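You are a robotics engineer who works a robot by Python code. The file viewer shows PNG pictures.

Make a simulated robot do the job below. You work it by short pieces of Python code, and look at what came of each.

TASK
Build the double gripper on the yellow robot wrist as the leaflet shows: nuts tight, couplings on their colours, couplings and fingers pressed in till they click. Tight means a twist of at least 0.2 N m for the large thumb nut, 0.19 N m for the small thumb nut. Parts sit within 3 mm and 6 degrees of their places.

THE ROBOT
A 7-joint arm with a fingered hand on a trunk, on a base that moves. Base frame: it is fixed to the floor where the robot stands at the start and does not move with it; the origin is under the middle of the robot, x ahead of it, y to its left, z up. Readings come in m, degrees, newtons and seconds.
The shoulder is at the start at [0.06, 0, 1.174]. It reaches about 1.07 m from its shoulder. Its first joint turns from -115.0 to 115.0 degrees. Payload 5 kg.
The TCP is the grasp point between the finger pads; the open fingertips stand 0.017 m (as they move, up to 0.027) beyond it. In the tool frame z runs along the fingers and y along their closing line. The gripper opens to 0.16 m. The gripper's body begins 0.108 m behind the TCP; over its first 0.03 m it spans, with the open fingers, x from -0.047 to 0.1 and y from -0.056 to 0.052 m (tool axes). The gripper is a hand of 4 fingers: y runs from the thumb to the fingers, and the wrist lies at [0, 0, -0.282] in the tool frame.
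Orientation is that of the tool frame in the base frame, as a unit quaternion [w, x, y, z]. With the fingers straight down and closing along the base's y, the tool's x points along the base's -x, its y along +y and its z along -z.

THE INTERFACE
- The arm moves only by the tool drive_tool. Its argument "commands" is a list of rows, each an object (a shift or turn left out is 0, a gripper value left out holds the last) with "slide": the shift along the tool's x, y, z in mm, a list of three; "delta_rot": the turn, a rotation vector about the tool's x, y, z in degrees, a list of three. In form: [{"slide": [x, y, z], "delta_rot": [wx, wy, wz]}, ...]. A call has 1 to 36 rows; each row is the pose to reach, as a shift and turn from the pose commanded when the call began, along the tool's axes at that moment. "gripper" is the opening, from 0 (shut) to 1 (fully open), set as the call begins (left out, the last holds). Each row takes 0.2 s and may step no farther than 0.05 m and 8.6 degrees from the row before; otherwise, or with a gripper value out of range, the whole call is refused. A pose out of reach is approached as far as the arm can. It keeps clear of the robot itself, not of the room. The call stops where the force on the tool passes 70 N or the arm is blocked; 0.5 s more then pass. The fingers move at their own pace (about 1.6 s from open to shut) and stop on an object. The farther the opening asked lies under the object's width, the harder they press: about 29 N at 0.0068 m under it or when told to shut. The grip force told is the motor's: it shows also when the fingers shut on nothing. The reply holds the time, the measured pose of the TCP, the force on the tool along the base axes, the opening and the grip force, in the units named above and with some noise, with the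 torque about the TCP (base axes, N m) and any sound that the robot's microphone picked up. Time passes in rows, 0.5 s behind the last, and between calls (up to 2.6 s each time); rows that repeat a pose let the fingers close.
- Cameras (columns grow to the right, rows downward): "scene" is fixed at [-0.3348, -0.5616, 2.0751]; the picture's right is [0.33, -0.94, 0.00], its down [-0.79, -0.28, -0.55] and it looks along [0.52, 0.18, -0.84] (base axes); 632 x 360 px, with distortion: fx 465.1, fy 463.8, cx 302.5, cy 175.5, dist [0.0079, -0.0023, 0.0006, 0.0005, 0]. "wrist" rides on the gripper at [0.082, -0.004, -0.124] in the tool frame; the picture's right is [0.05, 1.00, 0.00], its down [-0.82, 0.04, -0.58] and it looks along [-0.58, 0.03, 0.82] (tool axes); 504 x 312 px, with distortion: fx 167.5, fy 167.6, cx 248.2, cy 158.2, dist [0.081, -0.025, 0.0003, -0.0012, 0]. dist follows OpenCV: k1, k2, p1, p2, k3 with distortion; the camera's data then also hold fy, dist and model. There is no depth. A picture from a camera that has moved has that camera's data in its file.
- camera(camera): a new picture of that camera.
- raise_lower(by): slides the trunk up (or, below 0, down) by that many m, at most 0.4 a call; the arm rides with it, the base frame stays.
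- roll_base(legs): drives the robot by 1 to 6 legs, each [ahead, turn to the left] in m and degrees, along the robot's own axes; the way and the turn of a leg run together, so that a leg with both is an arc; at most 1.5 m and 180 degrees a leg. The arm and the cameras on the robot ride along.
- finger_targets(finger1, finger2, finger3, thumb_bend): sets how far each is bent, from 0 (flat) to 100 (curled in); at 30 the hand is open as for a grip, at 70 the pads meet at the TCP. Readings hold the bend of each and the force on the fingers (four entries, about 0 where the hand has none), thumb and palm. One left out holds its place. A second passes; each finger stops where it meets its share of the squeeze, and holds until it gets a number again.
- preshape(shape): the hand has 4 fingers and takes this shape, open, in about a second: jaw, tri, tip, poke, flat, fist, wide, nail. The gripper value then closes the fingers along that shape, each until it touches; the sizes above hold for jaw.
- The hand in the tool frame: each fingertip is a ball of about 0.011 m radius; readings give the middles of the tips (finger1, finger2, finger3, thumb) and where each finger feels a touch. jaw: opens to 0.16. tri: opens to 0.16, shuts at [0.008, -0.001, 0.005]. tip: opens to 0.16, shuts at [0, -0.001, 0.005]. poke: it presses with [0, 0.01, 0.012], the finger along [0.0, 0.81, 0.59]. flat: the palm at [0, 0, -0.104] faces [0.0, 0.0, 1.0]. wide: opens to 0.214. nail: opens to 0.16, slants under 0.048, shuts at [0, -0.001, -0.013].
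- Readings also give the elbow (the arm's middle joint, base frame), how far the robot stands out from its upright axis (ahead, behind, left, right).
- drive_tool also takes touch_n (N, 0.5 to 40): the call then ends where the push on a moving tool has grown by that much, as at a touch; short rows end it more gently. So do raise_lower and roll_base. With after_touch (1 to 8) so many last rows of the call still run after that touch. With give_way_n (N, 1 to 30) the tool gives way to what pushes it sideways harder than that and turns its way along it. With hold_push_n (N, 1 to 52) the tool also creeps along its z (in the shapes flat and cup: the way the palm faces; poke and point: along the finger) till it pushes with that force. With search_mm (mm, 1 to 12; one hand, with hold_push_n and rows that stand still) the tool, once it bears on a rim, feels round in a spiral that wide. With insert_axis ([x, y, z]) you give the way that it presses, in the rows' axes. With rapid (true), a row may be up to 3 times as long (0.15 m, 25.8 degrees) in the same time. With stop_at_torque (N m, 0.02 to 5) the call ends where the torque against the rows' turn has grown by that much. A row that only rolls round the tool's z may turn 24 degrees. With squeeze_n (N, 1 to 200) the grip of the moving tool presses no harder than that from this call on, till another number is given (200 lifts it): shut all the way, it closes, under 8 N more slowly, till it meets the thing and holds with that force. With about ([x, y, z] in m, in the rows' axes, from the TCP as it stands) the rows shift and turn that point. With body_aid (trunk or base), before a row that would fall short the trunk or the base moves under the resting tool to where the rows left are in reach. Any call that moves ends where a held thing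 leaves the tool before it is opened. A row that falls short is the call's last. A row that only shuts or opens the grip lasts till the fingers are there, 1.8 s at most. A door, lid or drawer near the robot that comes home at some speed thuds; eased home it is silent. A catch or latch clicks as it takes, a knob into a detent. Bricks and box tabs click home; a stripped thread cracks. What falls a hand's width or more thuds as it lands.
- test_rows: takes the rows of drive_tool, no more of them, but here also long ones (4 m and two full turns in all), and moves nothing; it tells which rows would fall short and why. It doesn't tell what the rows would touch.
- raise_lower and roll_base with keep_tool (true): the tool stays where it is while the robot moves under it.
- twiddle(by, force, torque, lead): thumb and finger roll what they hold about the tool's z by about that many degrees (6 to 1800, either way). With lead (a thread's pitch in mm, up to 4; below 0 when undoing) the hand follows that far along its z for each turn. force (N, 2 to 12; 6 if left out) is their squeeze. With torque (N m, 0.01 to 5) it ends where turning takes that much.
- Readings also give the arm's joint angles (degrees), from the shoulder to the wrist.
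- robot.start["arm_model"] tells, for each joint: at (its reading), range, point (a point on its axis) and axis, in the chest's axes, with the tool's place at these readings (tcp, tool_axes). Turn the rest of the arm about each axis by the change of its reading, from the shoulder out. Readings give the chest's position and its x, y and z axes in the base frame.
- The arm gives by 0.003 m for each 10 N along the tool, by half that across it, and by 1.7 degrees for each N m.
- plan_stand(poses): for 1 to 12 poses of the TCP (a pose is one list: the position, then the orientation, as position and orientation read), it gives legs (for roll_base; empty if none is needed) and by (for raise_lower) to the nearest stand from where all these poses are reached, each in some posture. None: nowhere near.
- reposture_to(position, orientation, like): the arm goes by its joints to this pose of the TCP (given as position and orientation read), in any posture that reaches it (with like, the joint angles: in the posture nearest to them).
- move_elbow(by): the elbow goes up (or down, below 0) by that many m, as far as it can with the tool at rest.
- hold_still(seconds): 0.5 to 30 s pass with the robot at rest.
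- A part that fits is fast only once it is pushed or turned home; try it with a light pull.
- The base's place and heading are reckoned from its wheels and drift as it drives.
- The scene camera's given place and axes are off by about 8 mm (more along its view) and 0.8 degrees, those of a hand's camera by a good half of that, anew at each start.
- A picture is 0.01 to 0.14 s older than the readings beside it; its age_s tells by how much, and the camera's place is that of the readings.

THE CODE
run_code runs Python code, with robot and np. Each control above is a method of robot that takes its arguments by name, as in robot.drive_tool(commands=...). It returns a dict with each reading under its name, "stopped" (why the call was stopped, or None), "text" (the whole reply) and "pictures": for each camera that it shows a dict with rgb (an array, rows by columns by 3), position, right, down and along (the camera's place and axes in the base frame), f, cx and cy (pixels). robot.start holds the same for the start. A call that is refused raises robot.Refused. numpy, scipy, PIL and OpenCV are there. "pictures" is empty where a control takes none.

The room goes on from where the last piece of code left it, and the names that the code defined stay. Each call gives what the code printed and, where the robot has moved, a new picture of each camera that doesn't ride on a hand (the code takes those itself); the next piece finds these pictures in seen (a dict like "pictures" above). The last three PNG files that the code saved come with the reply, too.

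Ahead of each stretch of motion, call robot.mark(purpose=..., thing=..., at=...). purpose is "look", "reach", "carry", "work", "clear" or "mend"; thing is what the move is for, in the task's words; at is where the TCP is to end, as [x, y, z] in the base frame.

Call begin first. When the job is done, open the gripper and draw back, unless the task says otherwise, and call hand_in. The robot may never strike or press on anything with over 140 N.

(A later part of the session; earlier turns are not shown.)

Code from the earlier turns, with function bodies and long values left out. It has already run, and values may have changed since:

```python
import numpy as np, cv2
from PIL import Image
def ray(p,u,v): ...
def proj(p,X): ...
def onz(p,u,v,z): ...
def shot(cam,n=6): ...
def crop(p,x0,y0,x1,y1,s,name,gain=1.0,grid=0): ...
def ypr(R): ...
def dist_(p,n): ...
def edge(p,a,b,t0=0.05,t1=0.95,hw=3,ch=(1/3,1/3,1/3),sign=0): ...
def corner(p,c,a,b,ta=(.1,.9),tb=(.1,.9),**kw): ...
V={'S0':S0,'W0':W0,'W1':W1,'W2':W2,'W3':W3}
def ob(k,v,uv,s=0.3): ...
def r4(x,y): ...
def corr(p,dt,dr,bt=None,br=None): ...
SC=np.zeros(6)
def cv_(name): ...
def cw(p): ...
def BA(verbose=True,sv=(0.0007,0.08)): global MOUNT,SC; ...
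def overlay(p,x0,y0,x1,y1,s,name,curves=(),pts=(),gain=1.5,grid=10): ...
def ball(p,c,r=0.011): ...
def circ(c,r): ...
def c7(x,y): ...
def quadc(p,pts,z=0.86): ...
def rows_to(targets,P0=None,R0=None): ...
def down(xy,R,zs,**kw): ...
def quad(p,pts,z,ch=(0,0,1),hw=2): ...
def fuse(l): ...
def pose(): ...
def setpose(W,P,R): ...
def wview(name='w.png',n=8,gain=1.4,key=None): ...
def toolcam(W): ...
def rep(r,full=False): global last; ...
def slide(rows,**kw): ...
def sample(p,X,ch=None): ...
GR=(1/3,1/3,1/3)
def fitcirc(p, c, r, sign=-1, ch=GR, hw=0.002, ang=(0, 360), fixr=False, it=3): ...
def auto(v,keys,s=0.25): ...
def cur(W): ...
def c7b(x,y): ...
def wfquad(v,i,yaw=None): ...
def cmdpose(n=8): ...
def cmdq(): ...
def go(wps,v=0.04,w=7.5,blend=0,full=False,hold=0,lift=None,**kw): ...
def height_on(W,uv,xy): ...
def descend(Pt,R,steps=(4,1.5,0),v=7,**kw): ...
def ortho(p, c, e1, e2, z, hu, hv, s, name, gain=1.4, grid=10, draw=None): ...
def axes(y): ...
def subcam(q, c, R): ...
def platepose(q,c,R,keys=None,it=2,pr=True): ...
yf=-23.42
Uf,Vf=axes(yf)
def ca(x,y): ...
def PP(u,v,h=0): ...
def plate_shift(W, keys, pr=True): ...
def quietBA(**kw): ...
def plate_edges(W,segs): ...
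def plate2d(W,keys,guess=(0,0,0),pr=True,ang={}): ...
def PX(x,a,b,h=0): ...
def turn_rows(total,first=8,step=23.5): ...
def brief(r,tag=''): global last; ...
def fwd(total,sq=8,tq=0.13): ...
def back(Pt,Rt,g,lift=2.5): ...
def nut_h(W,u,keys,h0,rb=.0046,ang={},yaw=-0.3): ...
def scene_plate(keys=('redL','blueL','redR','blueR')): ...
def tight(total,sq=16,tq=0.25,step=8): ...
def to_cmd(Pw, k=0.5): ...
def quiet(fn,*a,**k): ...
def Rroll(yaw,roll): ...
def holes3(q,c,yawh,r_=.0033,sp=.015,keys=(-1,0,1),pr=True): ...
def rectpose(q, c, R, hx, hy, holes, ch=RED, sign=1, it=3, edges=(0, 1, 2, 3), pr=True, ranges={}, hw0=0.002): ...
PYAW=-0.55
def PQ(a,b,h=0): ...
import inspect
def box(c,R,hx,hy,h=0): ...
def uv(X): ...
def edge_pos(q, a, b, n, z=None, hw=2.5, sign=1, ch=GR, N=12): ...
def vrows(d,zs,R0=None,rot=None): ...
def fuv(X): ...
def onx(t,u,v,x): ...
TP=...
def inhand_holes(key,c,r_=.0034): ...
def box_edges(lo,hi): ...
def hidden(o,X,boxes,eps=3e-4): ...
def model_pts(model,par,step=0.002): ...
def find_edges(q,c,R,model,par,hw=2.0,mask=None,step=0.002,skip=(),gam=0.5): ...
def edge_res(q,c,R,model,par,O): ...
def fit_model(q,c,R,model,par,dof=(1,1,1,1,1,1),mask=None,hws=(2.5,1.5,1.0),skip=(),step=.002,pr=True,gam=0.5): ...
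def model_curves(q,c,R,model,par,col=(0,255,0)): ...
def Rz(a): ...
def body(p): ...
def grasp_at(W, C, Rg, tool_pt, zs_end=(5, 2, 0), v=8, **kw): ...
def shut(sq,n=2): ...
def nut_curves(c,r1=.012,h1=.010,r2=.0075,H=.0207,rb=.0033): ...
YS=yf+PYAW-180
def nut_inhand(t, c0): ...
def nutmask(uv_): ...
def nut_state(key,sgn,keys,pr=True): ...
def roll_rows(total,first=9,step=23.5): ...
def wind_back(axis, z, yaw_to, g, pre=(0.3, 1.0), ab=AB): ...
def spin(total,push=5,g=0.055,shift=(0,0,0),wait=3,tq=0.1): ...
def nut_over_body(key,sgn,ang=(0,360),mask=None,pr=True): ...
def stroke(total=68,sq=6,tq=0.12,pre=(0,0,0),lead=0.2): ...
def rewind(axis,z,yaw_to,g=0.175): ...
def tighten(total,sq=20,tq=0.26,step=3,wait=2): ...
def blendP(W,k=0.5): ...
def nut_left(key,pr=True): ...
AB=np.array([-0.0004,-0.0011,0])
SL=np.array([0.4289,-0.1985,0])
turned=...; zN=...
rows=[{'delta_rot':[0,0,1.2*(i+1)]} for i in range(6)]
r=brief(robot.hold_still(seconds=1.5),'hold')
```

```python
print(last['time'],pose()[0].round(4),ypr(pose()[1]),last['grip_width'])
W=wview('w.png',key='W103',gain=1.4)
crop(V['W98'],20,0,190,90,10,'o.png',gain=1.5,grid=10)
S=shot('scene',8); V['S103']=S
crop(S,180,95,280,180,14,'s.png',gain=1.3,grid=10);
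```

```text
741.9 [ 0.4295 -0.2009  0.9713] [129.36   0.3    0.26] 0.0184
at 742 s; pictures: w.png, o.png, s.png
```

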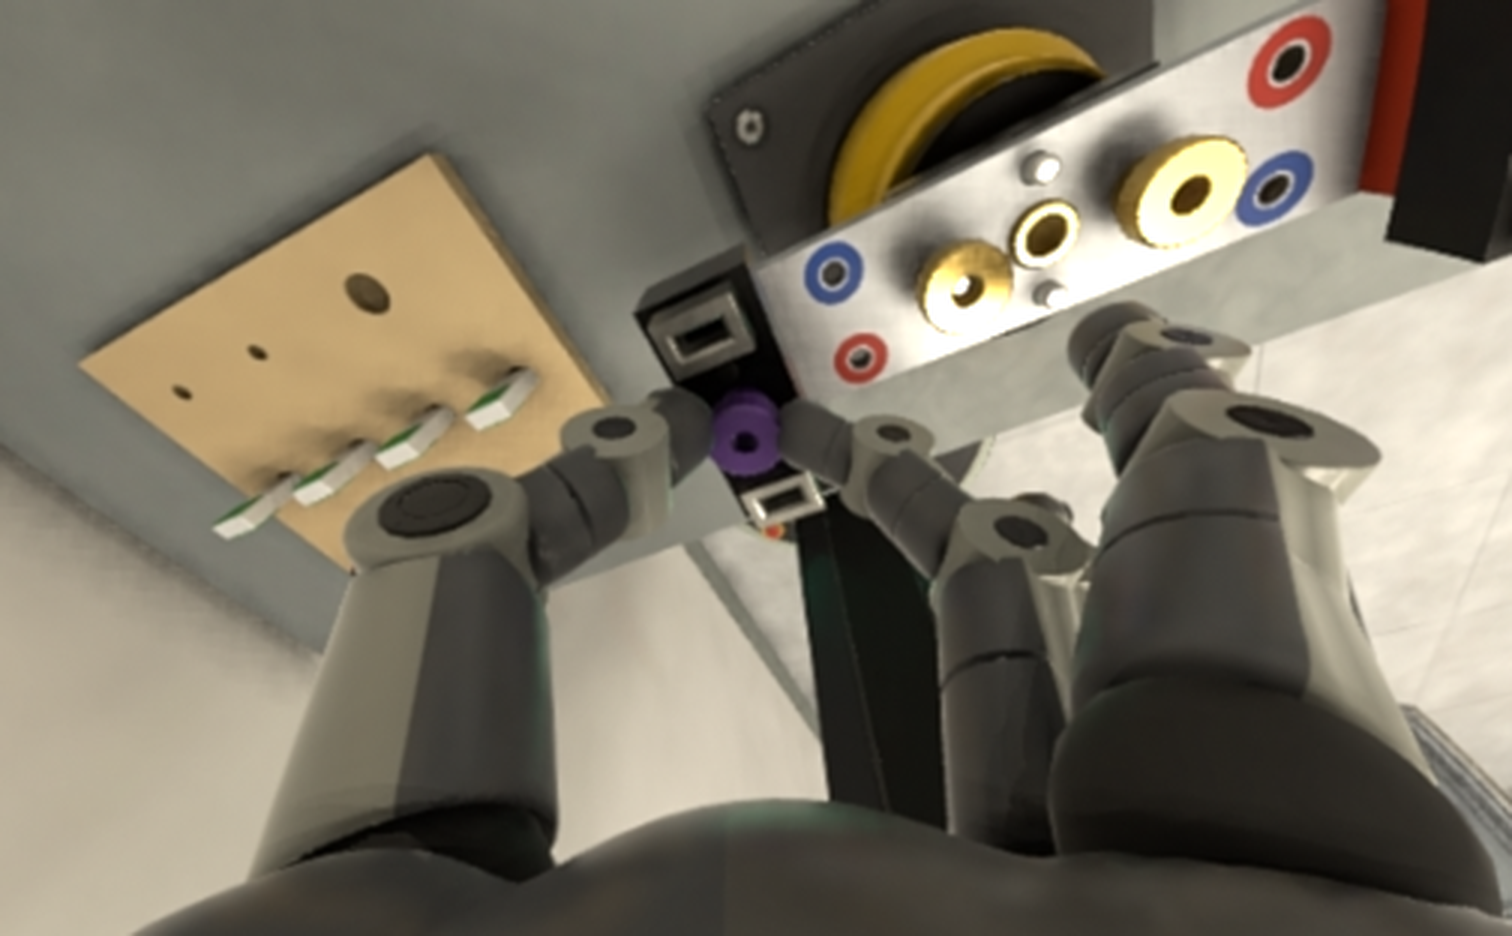

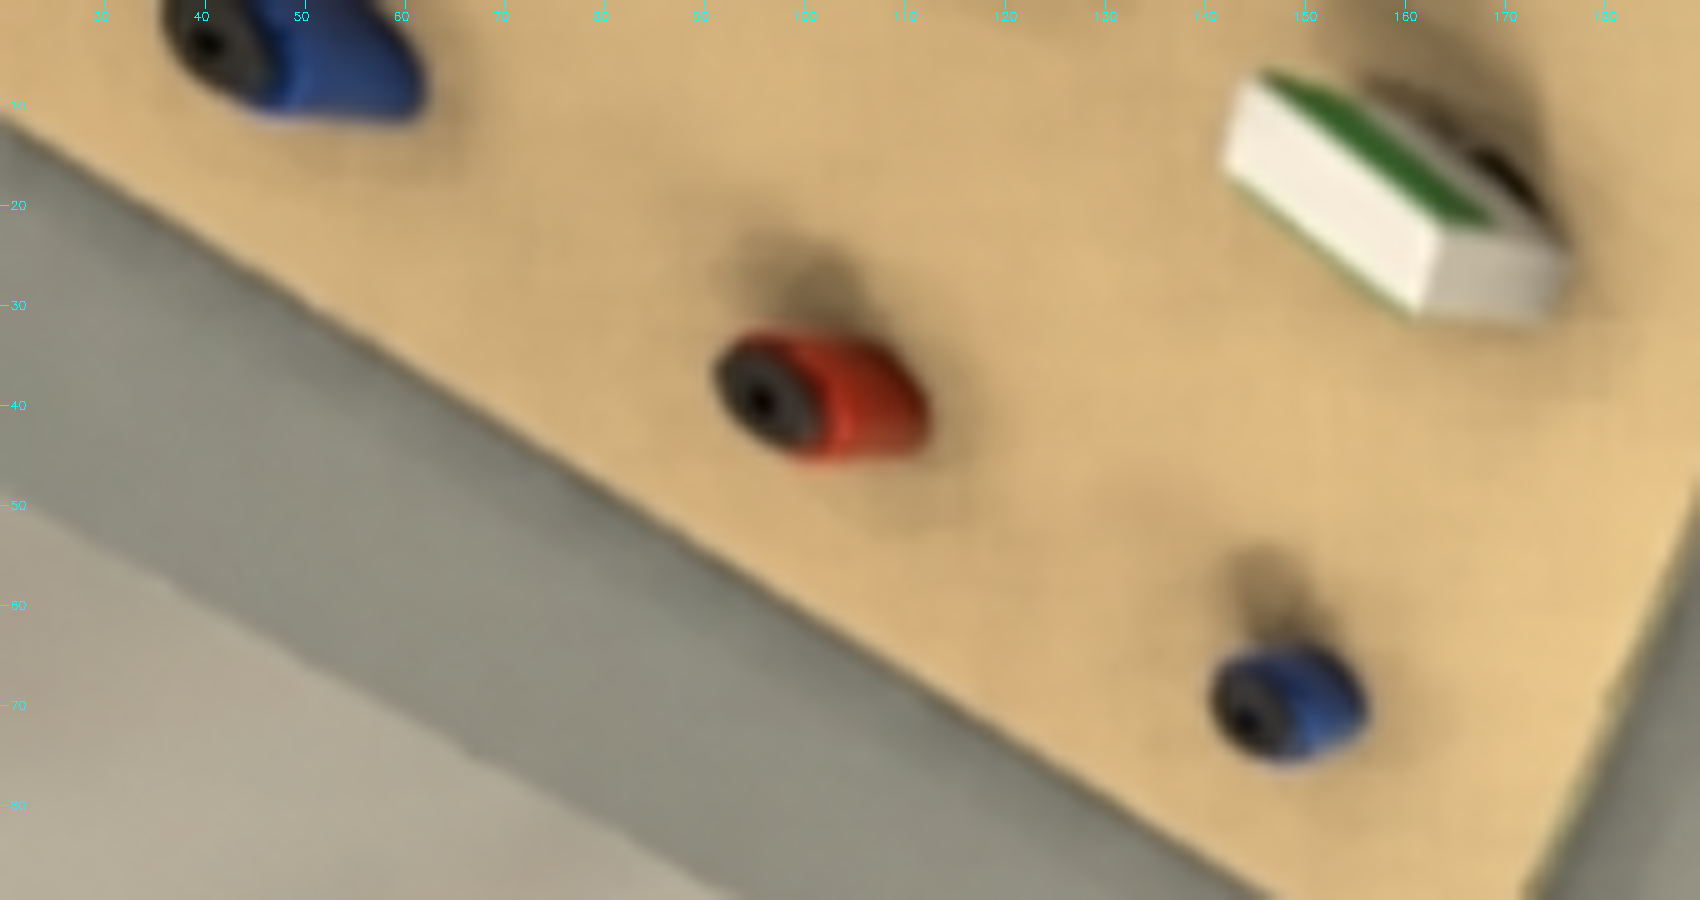

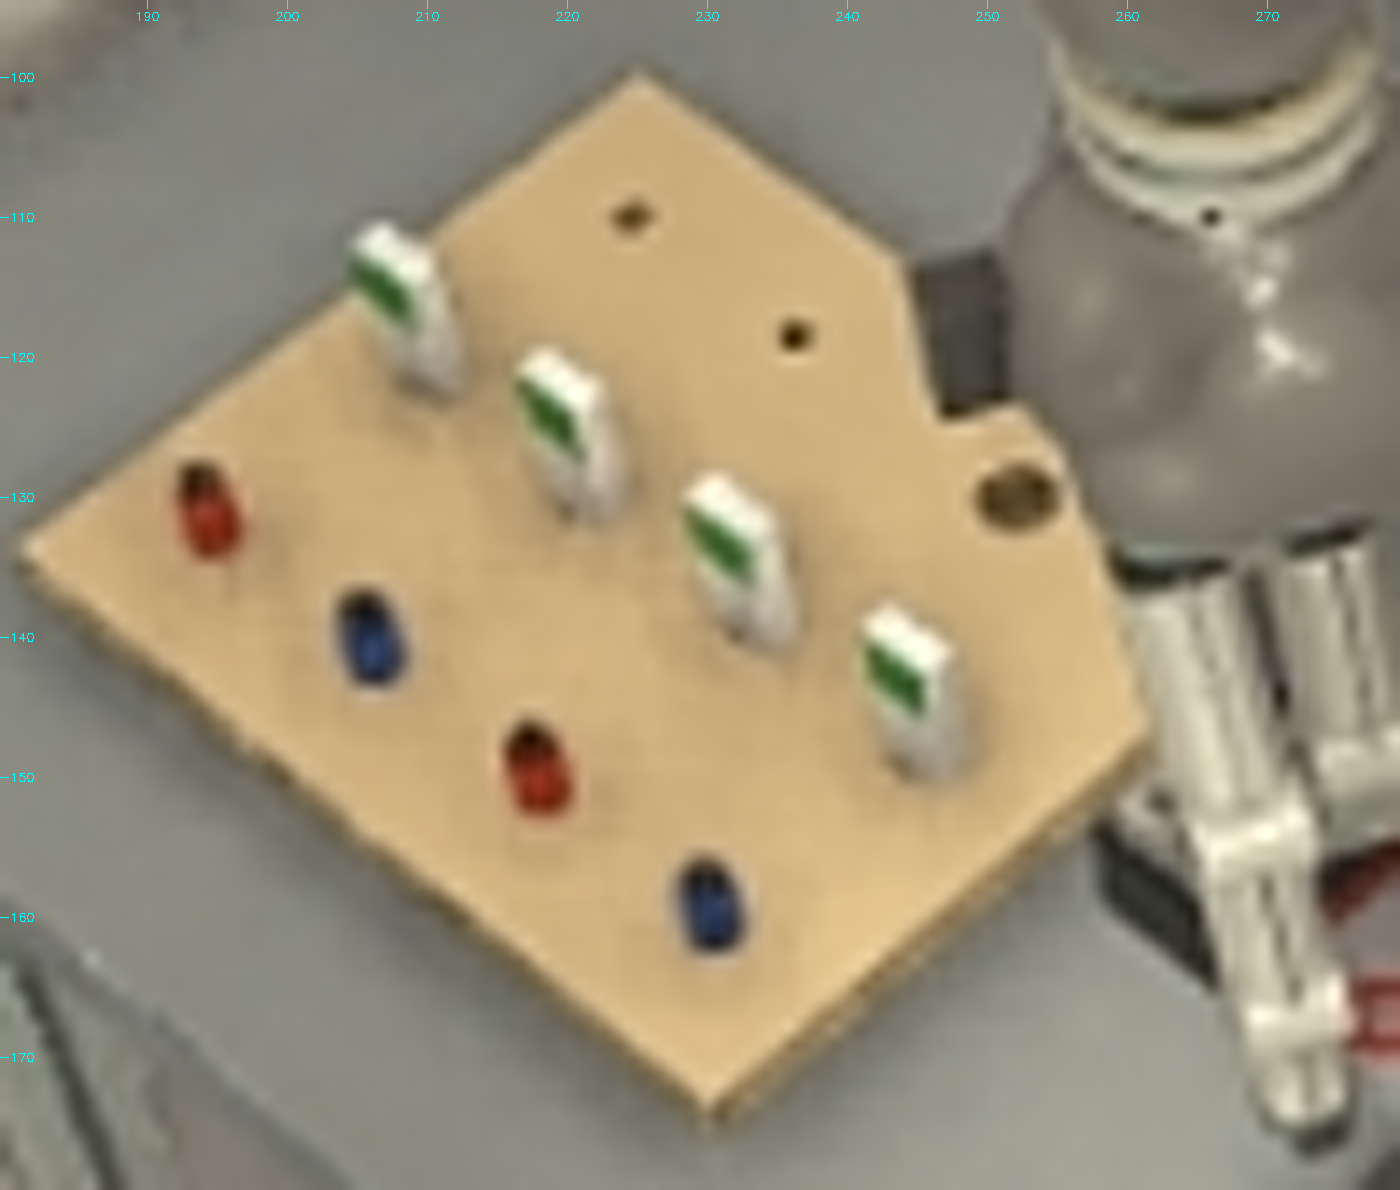

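```python
qs=corr(V['S103'],SC[:3],SC[3:]); qw=cw(V['W98'])
def tri2(obs):
    A=np.zeros((3,3)); b=np.zeros(3)
    for q_,px in obs:
        o,d=ray(q_,*px); M=np.eye(3)-np.outer(d,d); A+=M; b+=M@o
    X=np.linalg.solve(A,b); return X,[np.round(proj(q_,X)[0]-px,1).tolist() for q_,px in obs]
cs=[]
for pw,ps in [((144,71.7),(229.7,157.3)),((95.6,39.6),(217.4,147.6)),((40.4,3.7),(205.3,138.2))]:
    X,e=tri2([(qw,pw),(qs,ps)]); print(X.round(4),fuv(X).round(1),e); cs.append(X)
for X in [(0.4942,-0.0715,.862),(0.518,-0.0169,.862),(0.5418,0.038,.862),(0.5658,0.0929,.862)]: print('finger',fuv(np.array(X)).round(1))
def cpl_curves(c,rc=.006,hc=.004,rb=.008,H=.026):
    return [(circ(c,rc),(0,255,0)),(circ(c-[0,0,hc],rb),(0,255,255)),(circ(c-[0,0,H],rb),(255,255,0))]
ims=[]
for key,c in [('W98',cs[0]),('W98',cs[1]),('W69',cs[0]),('W87',cs[2]),('W14',cs[0]),('W38' if 'W38' in V else 'W21',cs[1])]:
    q=cw(V[key]); u_,v_=proj(q,c-[0,0,.012])[0]; x0=int(np.clip(u_-18,0,468)); y0=int(np.clip(v_-18,0,276))
    overlay(q,x0,y0,x0+36,y0+36,16,'o.png',curves=cpl_curves(c,H=c[2]-.8157),gain=1.8); ims.append(np.array(Image.open('o.png')))
Image.fromarray(np.vstack([np.hstack(ims[:3]),np.hstack(ims[3:])])).save('o.png')
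```

```text
[ 0.4298 -0.0442  0.8384] [-249.5  -59.2  838.4] [[0.2, 0.0], [-0.1, -0.0]]
[0.4541 0.0105 0.8381] [-309.3  -58.6  838.1] [[0.2, 0.1], [-0.0, -0.0]]
[0.4781 0.0657 0.8377] [-369.5  -58.5  837.7] [[0.1, 0.0], [-0.0, -0.0]]
finger [-250.    10.8  862. ]
finger [-309.6   10.9  862. ]
finger [-369.4   10.9  862. ]
finger [-429.4   11.1  862. ]
at 742 s; pictures: o.png
```

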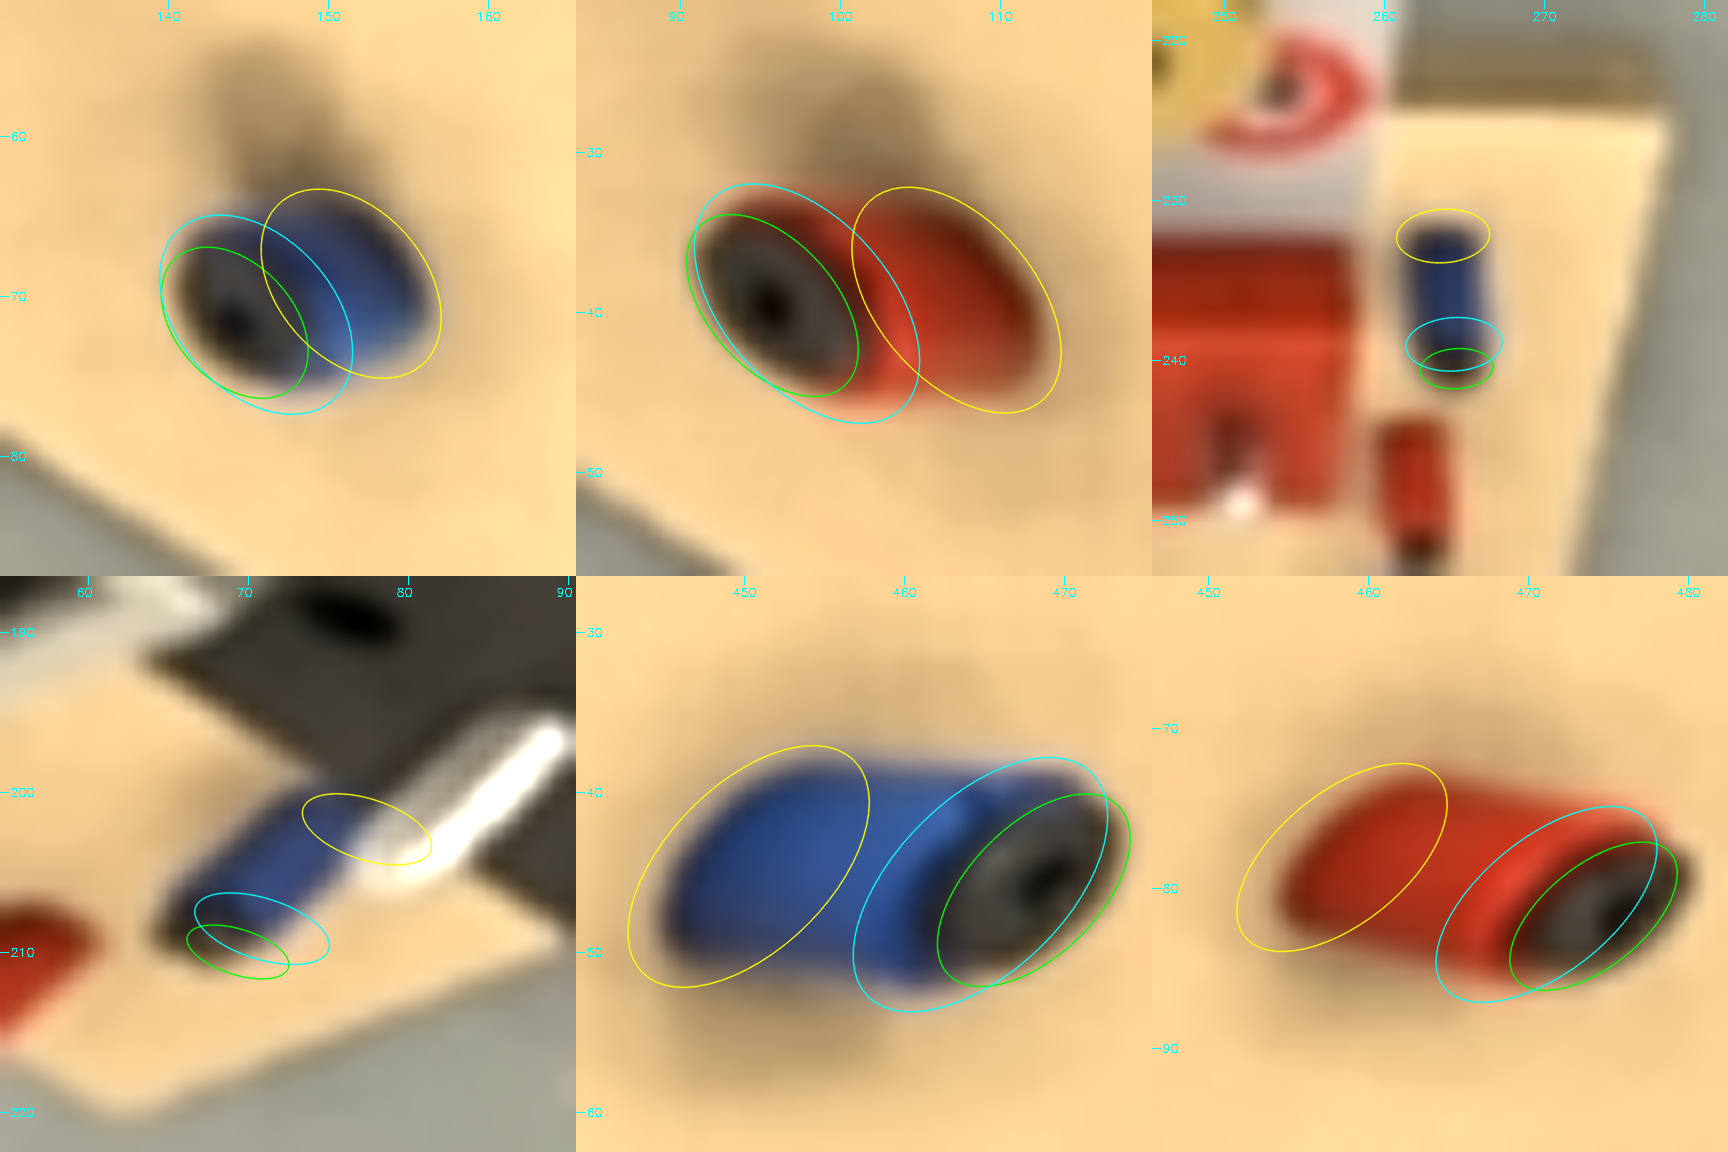

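```python
P0,R0=cmdq()
CT=0.8381
def cpl_pos(i): X=TP(-249.5-60*i,-58.8); X[2]=CT; return X
YV=yf+PYAW-90
H=cpl_pos(0); H[2]=0.864
robot.mark(purpose='reach',thing='blue coupling',at=[float(H[0]),float(H[1]),0.838])
Rg=Rroll(YV,-1.5)
A=P0+(H-P0)*0.04; A[2]=1.003
B=P0+(H-P0)*0.8; B[2]=0.998
C=P0+(H-P0)*1.0; C[2]=0.93
r=go([(A,Rroll(134,0)),(B,Rroll(YV-16,-1)),(C,Rg),(H,Rg)],v=0.022,w=8,blend=1.5,lift=[0,3,12,25],gripper=0.175)
W=wview('w.png',n=12,key='W104',gain=1.4); q=cw(W)
c0=cpl_pos(0); cc,rr,e=fitcirc(q,c0,.002,-1,GR,hw=.002); print(fuv(cc).round(1),rr,e)
overlay(q,225,110,275,150,22,'o.png',curves=cpl_curves(c0,rc=.0057,hc=.0035,rb=.007,H=.0224),gain=1.8,grid=5)
print('meas-cmd',((W['P']-cmdq()[0])*1e3).round(1))
```

```text
Traceback (most recent call last):
  File "code33", line 4, in cmdq
    with contextlib.redirect_stdout(io.StringIO()): return cmdpose()
                                                           ~~~~~~~^^
  File "code32", line 6, in cmdpose
    rng=np.random.default_rng(1); P,R=pose(); data=[]
                                      ~~~~^^
  File "code22", line 6, in pose
    def pose(): return fuse(LOG[-1])
                       ~~~~^^^^^^^^^
  File "code22", line 4, in fuse
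    P_,R_,c,Rcam,_=l; R2=Rcam@CR.T; P2=c-R2@CT
                                         ~~^~~
ValueError: matmul: Input operand 1 does not have enough dimensions (has 0, gufunc core with signature (n?,k),(k,m?)->(n?,m?) requires 1)
at 742 s; pictures: scene
```

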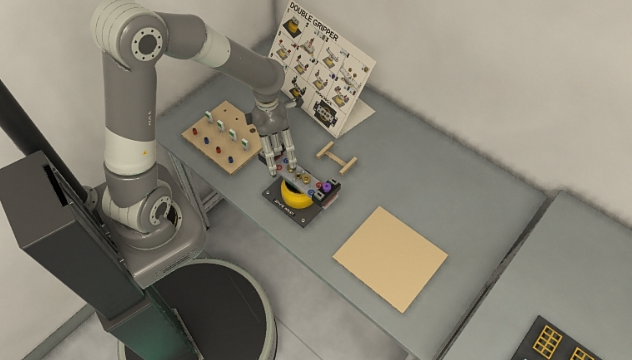

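```python
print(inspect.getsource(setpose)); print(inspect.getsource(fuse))
CT=V['W103']['R'].T@(np.array(V['W103']['position'])-V['W103']['P']); print(CT, V['W60']['R'].T@(np.array(V['W60']['position'])-V['W60']['P']))
import types
used=set()
def names(co):
    s=set(co.co_names)
    for c_ in co.co_consts:
        if isinstance(c_,types.CodeType): s|=names(c_)
    return s
for k,f in list(globals().items()):
    if isinstance(f,types.FunctionType) and f.__globals__ is globals(): used|=names(f.__code__)
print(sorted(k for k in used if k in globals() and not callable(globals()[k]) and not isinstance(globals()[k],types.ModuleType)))
print(pose()[0],cmdq()[0],last['time'])
```

```text
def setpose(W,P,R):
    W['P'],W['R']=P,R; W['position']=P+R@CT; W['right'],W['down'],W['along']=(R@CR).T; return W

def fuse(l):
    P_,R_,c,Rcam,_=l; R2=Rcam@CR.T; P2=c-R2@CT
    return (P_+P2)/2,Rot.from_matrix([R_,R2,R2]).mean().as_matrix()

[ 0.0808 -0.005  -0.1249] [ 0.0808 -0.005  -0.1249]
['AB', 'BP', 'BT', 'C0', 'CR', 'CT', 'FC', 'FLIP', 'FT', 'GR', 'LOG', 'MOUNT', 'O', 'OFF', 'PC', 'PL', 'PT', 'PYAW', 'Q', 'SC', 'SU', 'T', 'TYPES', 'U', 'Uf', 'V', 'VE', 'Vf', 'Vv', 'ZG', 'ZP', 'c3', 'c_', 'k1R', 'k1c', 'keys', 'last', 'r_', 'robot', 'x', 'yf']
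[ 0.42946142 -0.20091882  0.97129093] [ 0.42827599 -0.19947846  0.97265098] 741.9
at 742 s; pictures: scene
```

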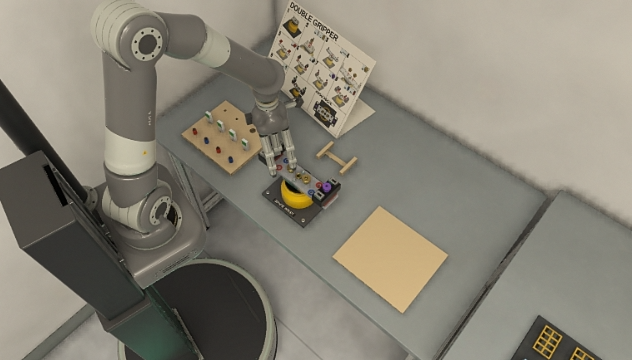

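```python
P0,R0=cmdq()
CPZ=0.8381
def cpl_pos(i): X=TP(-249.5-60*i,-58.8); X[2]=CPZ; return X
YV=yf+PYAW-90
H=cpl_pos(0); H[2]=0.864
robot.mark(purpose='reach',thing='blue coupling',at=[float(H[0]),float(H[1]),0.838])
Rg=Rroll(YV,-1.5)
A=P0+(H-P0)*0.04; A[2]=1.003
B=P0+(H-P0)*0.8; B[2]=0.998
C=P0+(H-P0)*1.0; C[2]=0.93
r=go([(A,Rroll(134,0)),(B,Rroll(YV-16,-1)),(C,Rg),(H,Rg)],v=0.022,w=8,blend=1.5,lift=[0,3,12,25],gripper=0.175)
W=wview('w.png',n=12,key='W104',gain=1.4); q=cw(W)
c0=cpl_pos(0); cc,rr,e=fitcirc(q,c0,.002,-1,GR,hw=.002); print(fuv(cc).round(1),rr,e)
overlay(q,225,110,275,150,22,'o.png',curves=cpl_curves(c0,rc=.0057,hc=.0035,rb=.007,H=.0224),gain=1.8,grid=5)
print('meas-cmd',((W['P']-cmdq()[0])*1e3).round(1))
```

```text
t 748.2 P [ 0.4322 -0.0439  0.863 ] ypr [-113.88    0.13    1.27] F [0.0, -1.0, 0.0] T [-0.02, 0.05, -0.01] w 0.0277 gf 0.0 J [-32.2, 27.0, 3.1, 133.9, -11.1, 20.9, 23.0]
   tips [-0.0002, 0.0238, 0.0068] [-0.0004, -0.0274, 0.0037] ff [0.0, 0.0, 0.0, 0.1, 0.0, 0.1]
    err to target (mm) [ 2.1  0.4 -1. ]
[-248.4  -58.2  838.1] 0.0036412089118333557 0.6844789933030095
meas-cmd [ 1.6  0.5 -0.4]
at 748 s; pictures: scene, w.png, o.png
```

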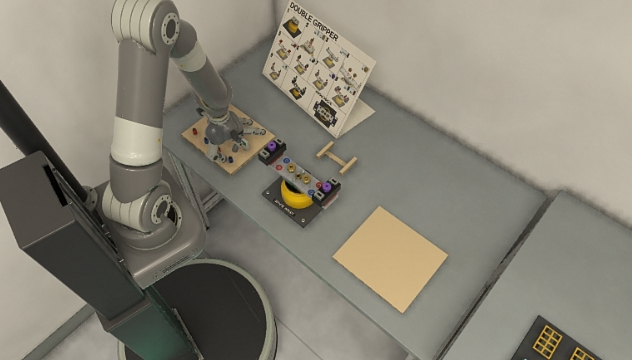

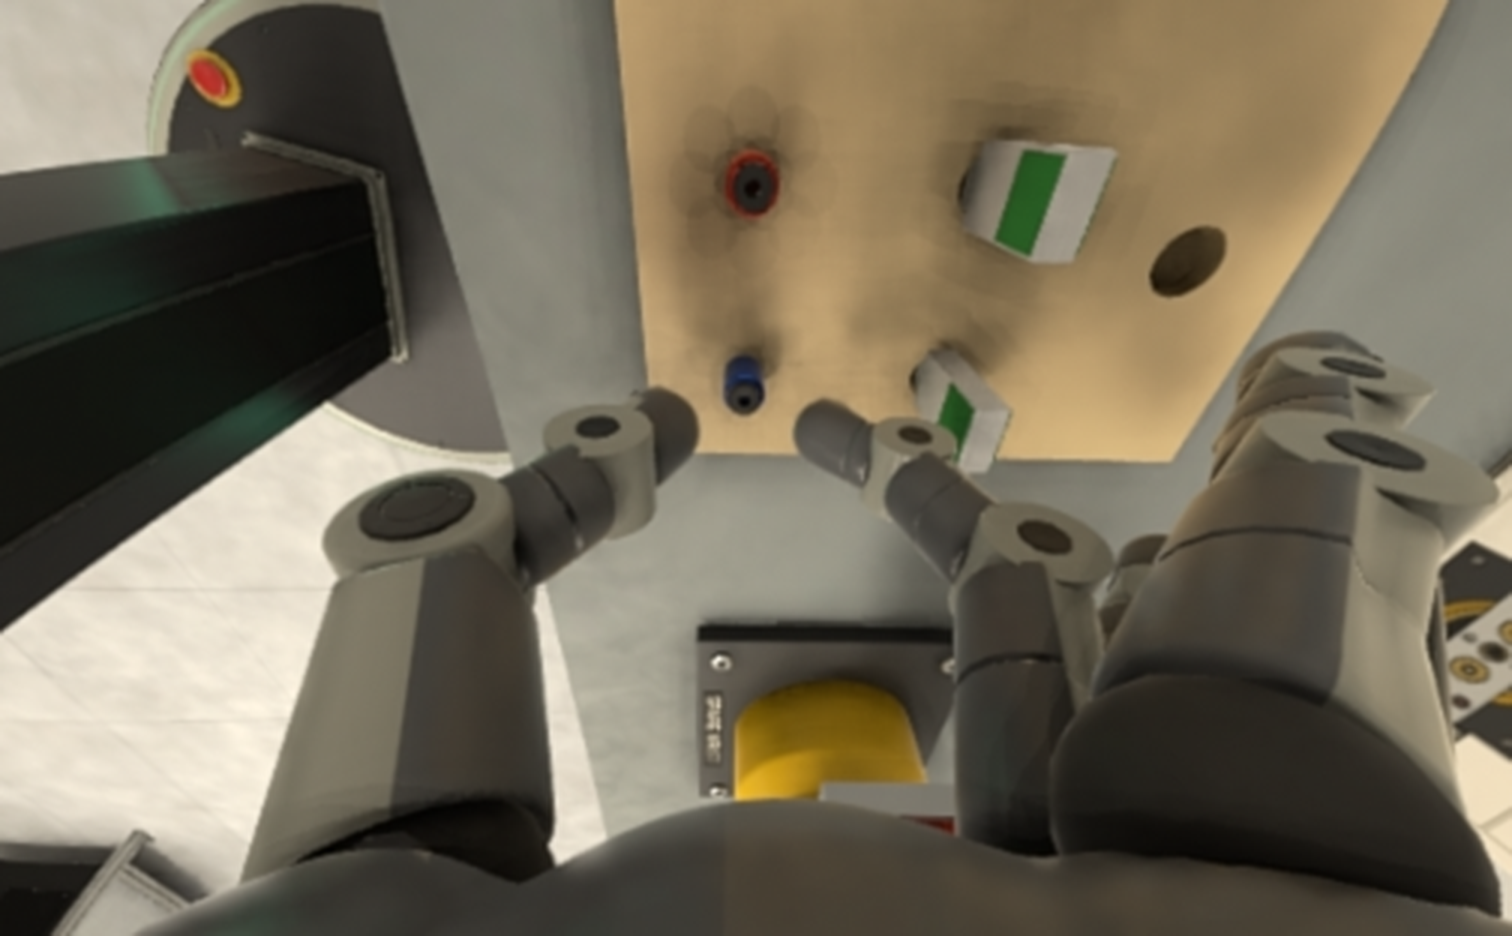

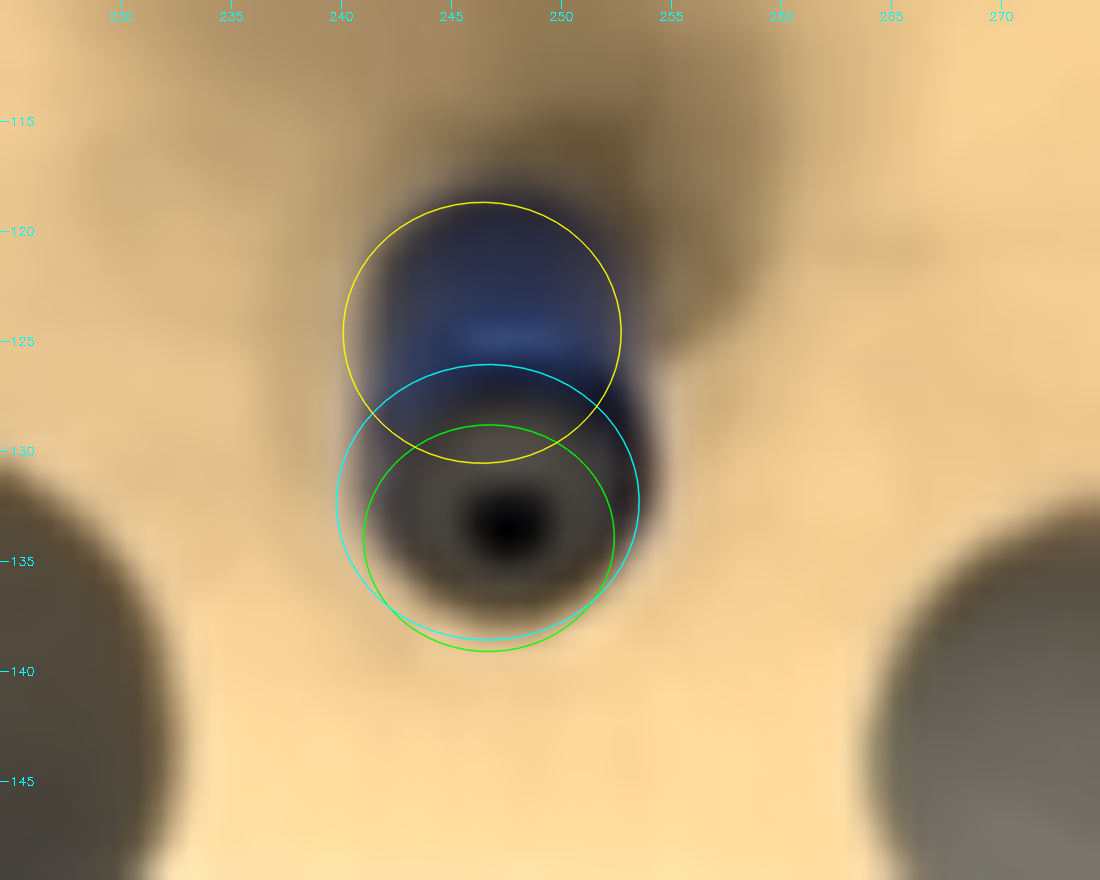

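```python
def cap_px(W,px,rad=3.0):
    g=cv2.GaussianBlur(W['rgb'].astype(np.float32).mean(2),(0,0),0.5); px=np.array(px,float)
    for it in range(4):
        a=np.arange(-rad,rad+.01,.2); X_,Y_=np.meshgrid(px[0]+a,px[1]+a); G=cv2.remap(g,X_.astype(np.float32),Y_.astype(np.float32),cv2.INTER_CUBIC)
        m=(X_-px[0])**2+(Y_-px[1])**2<=rad**2; lo=G[m].min(); hi=np.percentile(G[m],70); w=np.clip((lo+hi)/2-G,0,None)*m
        px=np.array([(X_*w).sum(),(Y_*w).sum()])/w.sum()
    return px
W=V['W104']; q=cw(W)
px=cap_px(W,(247.5,133.3))-[0,0.25]; cc=onz(q,*px,CPZ); print(px,fuv(cc))
r=grasp_at(blendP(W),cc-[0,0,.0063],Rroll(YV,0),[-0.0004,-0.0012,0.005],v=6,gripper=0.15,touch_n=3)
r=shut(10)
W=wview('w.png',n=12,key='W105'); t=toolcam(W)
c0=W['R'].T@(cc-W['P']); px=cap_px(W,proj(t,c0)[0]); ctop=onz(t,*(px-[0,.25]),c0[2]); print(c0*1e3,px,ctop*1e3)
def cpl_tool(c,ax=np.array([0,0,1.]),Ls=.009): return [(circ(c,.0057),(0,255,0)),(circ(c+ax*.0035,.007),(0,255,255)),(circ(c+ax*.0224,.007),(255,255,0)),(circ(c+ax*(.0224+Ls),.003),(255,0,255))]
overlay(t,223,118,273,158,22,'o.png',curves=cpl_tool(ctop),gain=1.8,grid=5)
```

```text
[247.65690107 133.20046115] [-250.48274234  -57.90673767  838.1       ]
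shift [1.2 0.3 0. ] down 26.4 rot [ 1.6 -0.1 -0.1]
t 749.7 P [ 0.4324 -0.0438  0.8367] ypr [-1.1389e+02  9.0000e-02 -6.0000e-02] F [0.5, -0.1, -0.3] T [0.03, -0.02, -0.02] w 0.0226 gf 0.1 J [-31.9, 31.5, 3.2, 132.2, -10.6, 19.0, 23.1]
   tips [0.0001, 0.0212, 0.0056] [0.0, -0.0253, 0.0042] ff [0.0, 0.1, 0.0, 0.1, 0.1, 0.1]
t 751.2 P [ 0.4323 -0.0437  0.8368] ypr [-1.1388e+02  1.0000e-01 -5.0000e-02] F [0.8, 0.2, 0.1] T [0.03, -0.01, -0.02] w 0.0103 gf 9.9 J [-31.9, 31.5, 3.2, 132.2, -10.6, 19.0, 23.1]
   tips [-0.0002, 0.0146, 0.007] [-0.0005, -0.0176, 0.0046] ff [0.0, 8.4, 0.0, 0.0, 8.4, 0.0]
    mean force: [-0.06, 0.13, 0.26]
    touch: [-, [-0.0008, 0.0078, 0.0044], -, [-0.0009, -0.0071, 0.0038]]
[-0.45952425 -0.88770949 -1.25398236] [249.46559996 148.8200065 ] [-1.88755262  0.33845    -1.25398236]
at 751 s; pictures: scene, w.png, o.png
```

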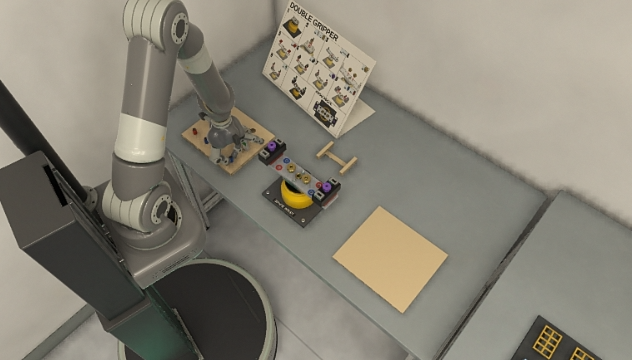

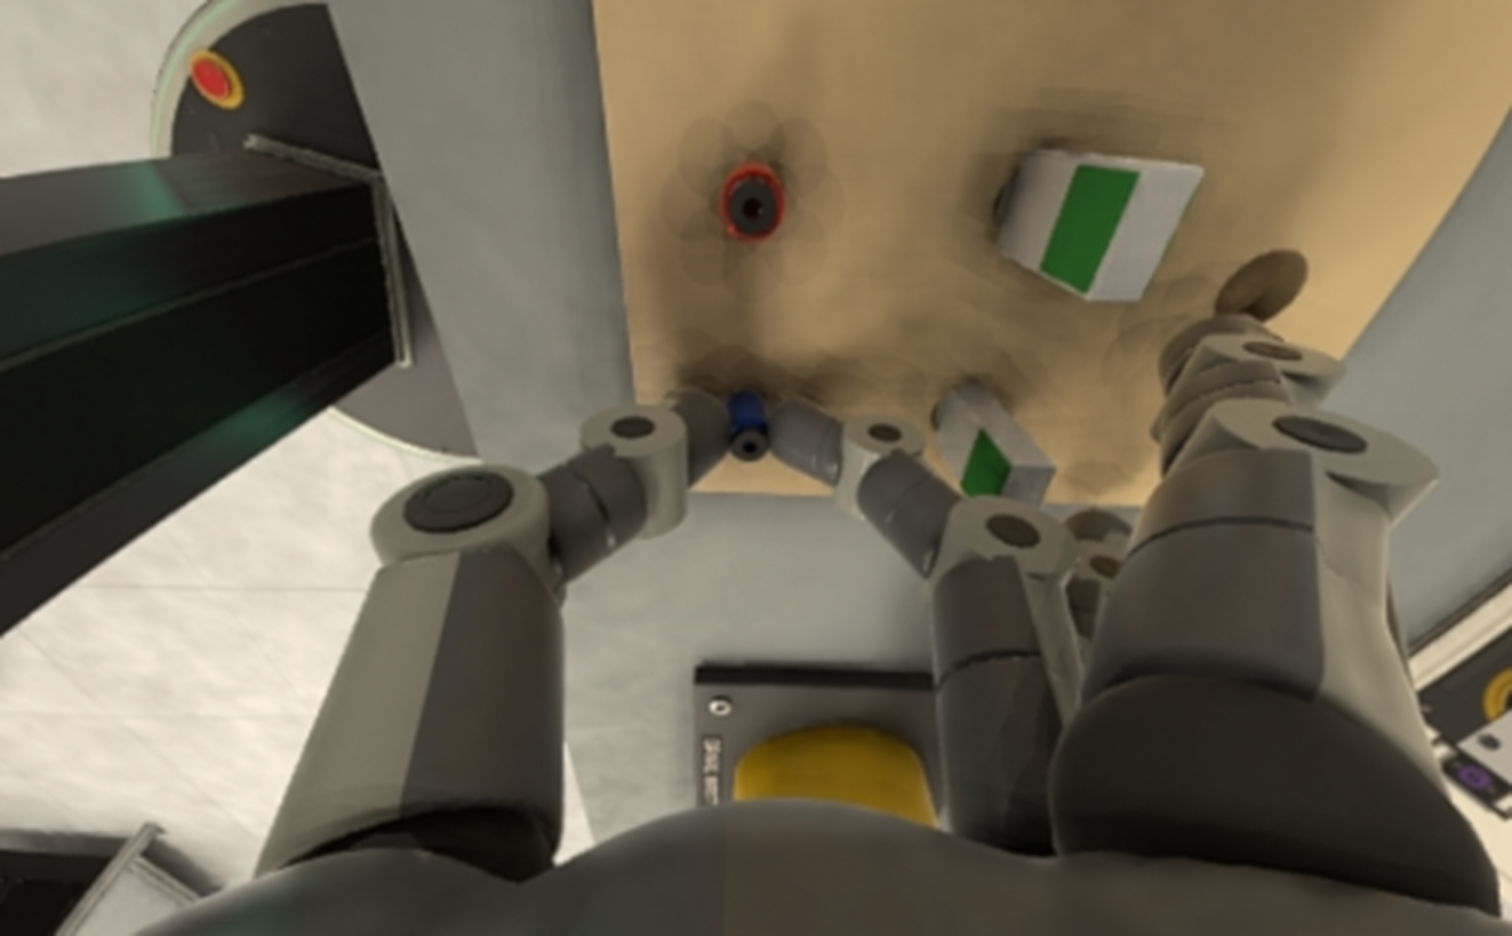

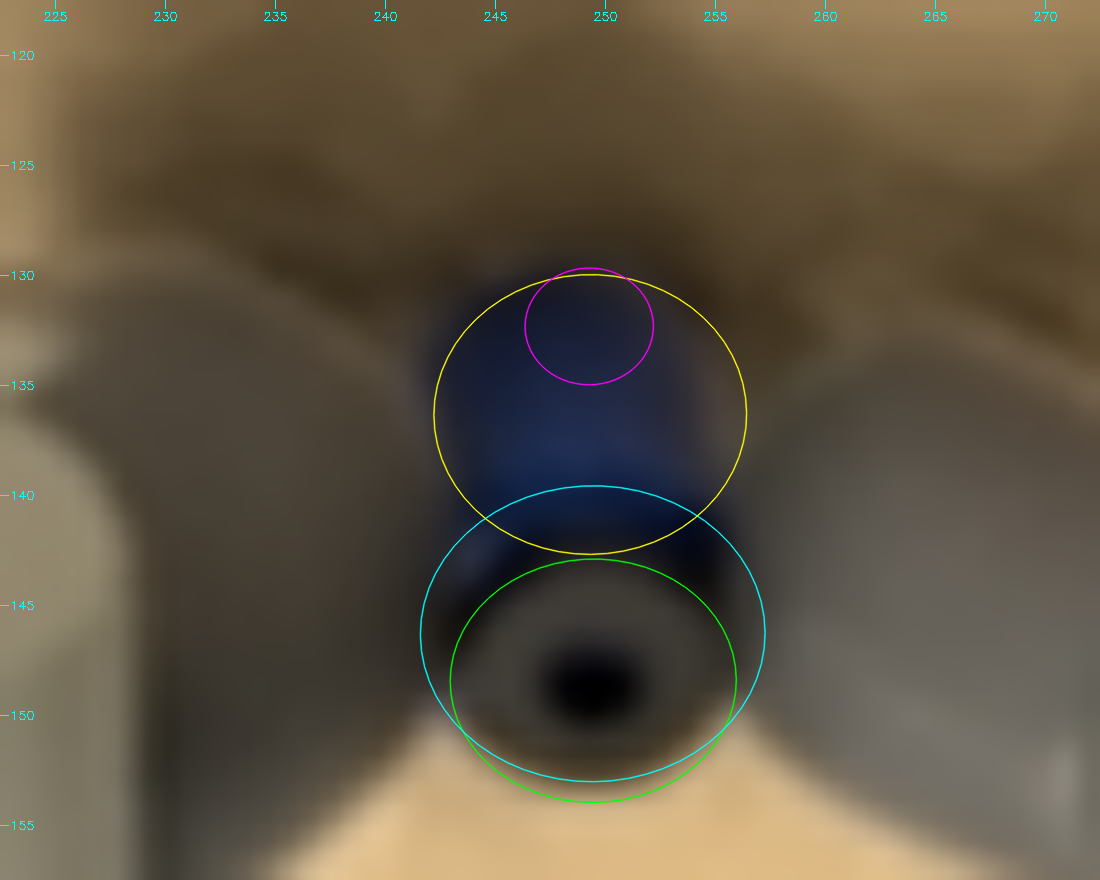

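```python
P0,R0=cmdq(); Rt=Rroll(YV,0)
T=PQ(-66,17,21)-Rt@np.array([-0.0005,-0.0012,0.0212])+Uf*0.0015
robot.mark(purpose='carry',thing='blue coupling',at=[float(T[0]),float(T[1]),0.932])
A=P0+(T-P0)*0.02; A[2]=0.93
B=P0+(T-P0)*0.3; B[2]=1.02
C=P0+(T-P0)*0.98; C[2]=1.022
D=T.copy(); D[2]=0.98
r=go([(A,Rt),(B,Rt),(C,Rt),(D,Rt),(T,Rt)],v=0.024,w=4,blend=1.3,lift=[2,6,12,22])
W=wview('w.png',n=12,key='W106'); t=toolcam(W)
px=cap_px(W,px); ctop=onz(t,*(px-[0,.25]),ctop[2]); print(px,ctop*1e3)
overlay(t,218,108,278,158,18,'o.png',curves=cpl_tool(ctop),gain=1.6,grid=5)
print('meas-cmd',((W['P']-cmdq()[0])*1e3).round(1))
```

```text
t 756.1 P [ 0.4281 -0.2435  0.9535] ypr [-1.1388e+02 -2.7000e-01  2.0000e-02] F [0.1, -0.7, -0.3] T [-0.03, -0.04, 0.0] w 0.0103 gf 10.1 J [-9.6, 19.6, -2.3, 123.7, -10.2, 42.6, -16.6]
   tips [-0.0002, 0.0146, 0.007] [-0.0005, -0.0176, 0.0046] ff [0.0, 8.3, 0.0, 0.1, 8.3, 0.0]
    touch: [-, [-0.0011, 0.0078, 0.0058], -, [-0.0009, -0.007, 0.0038]]
    err to target (mm) [-0.1  0.6  0.8]
[249.48243623 148.90614274] [-1.97559241  0.35756654 -1.25398236]
meas-cmd [-0.2  0.4  1. ]
at 756 s; pictures: scene, w.png, o.png
```

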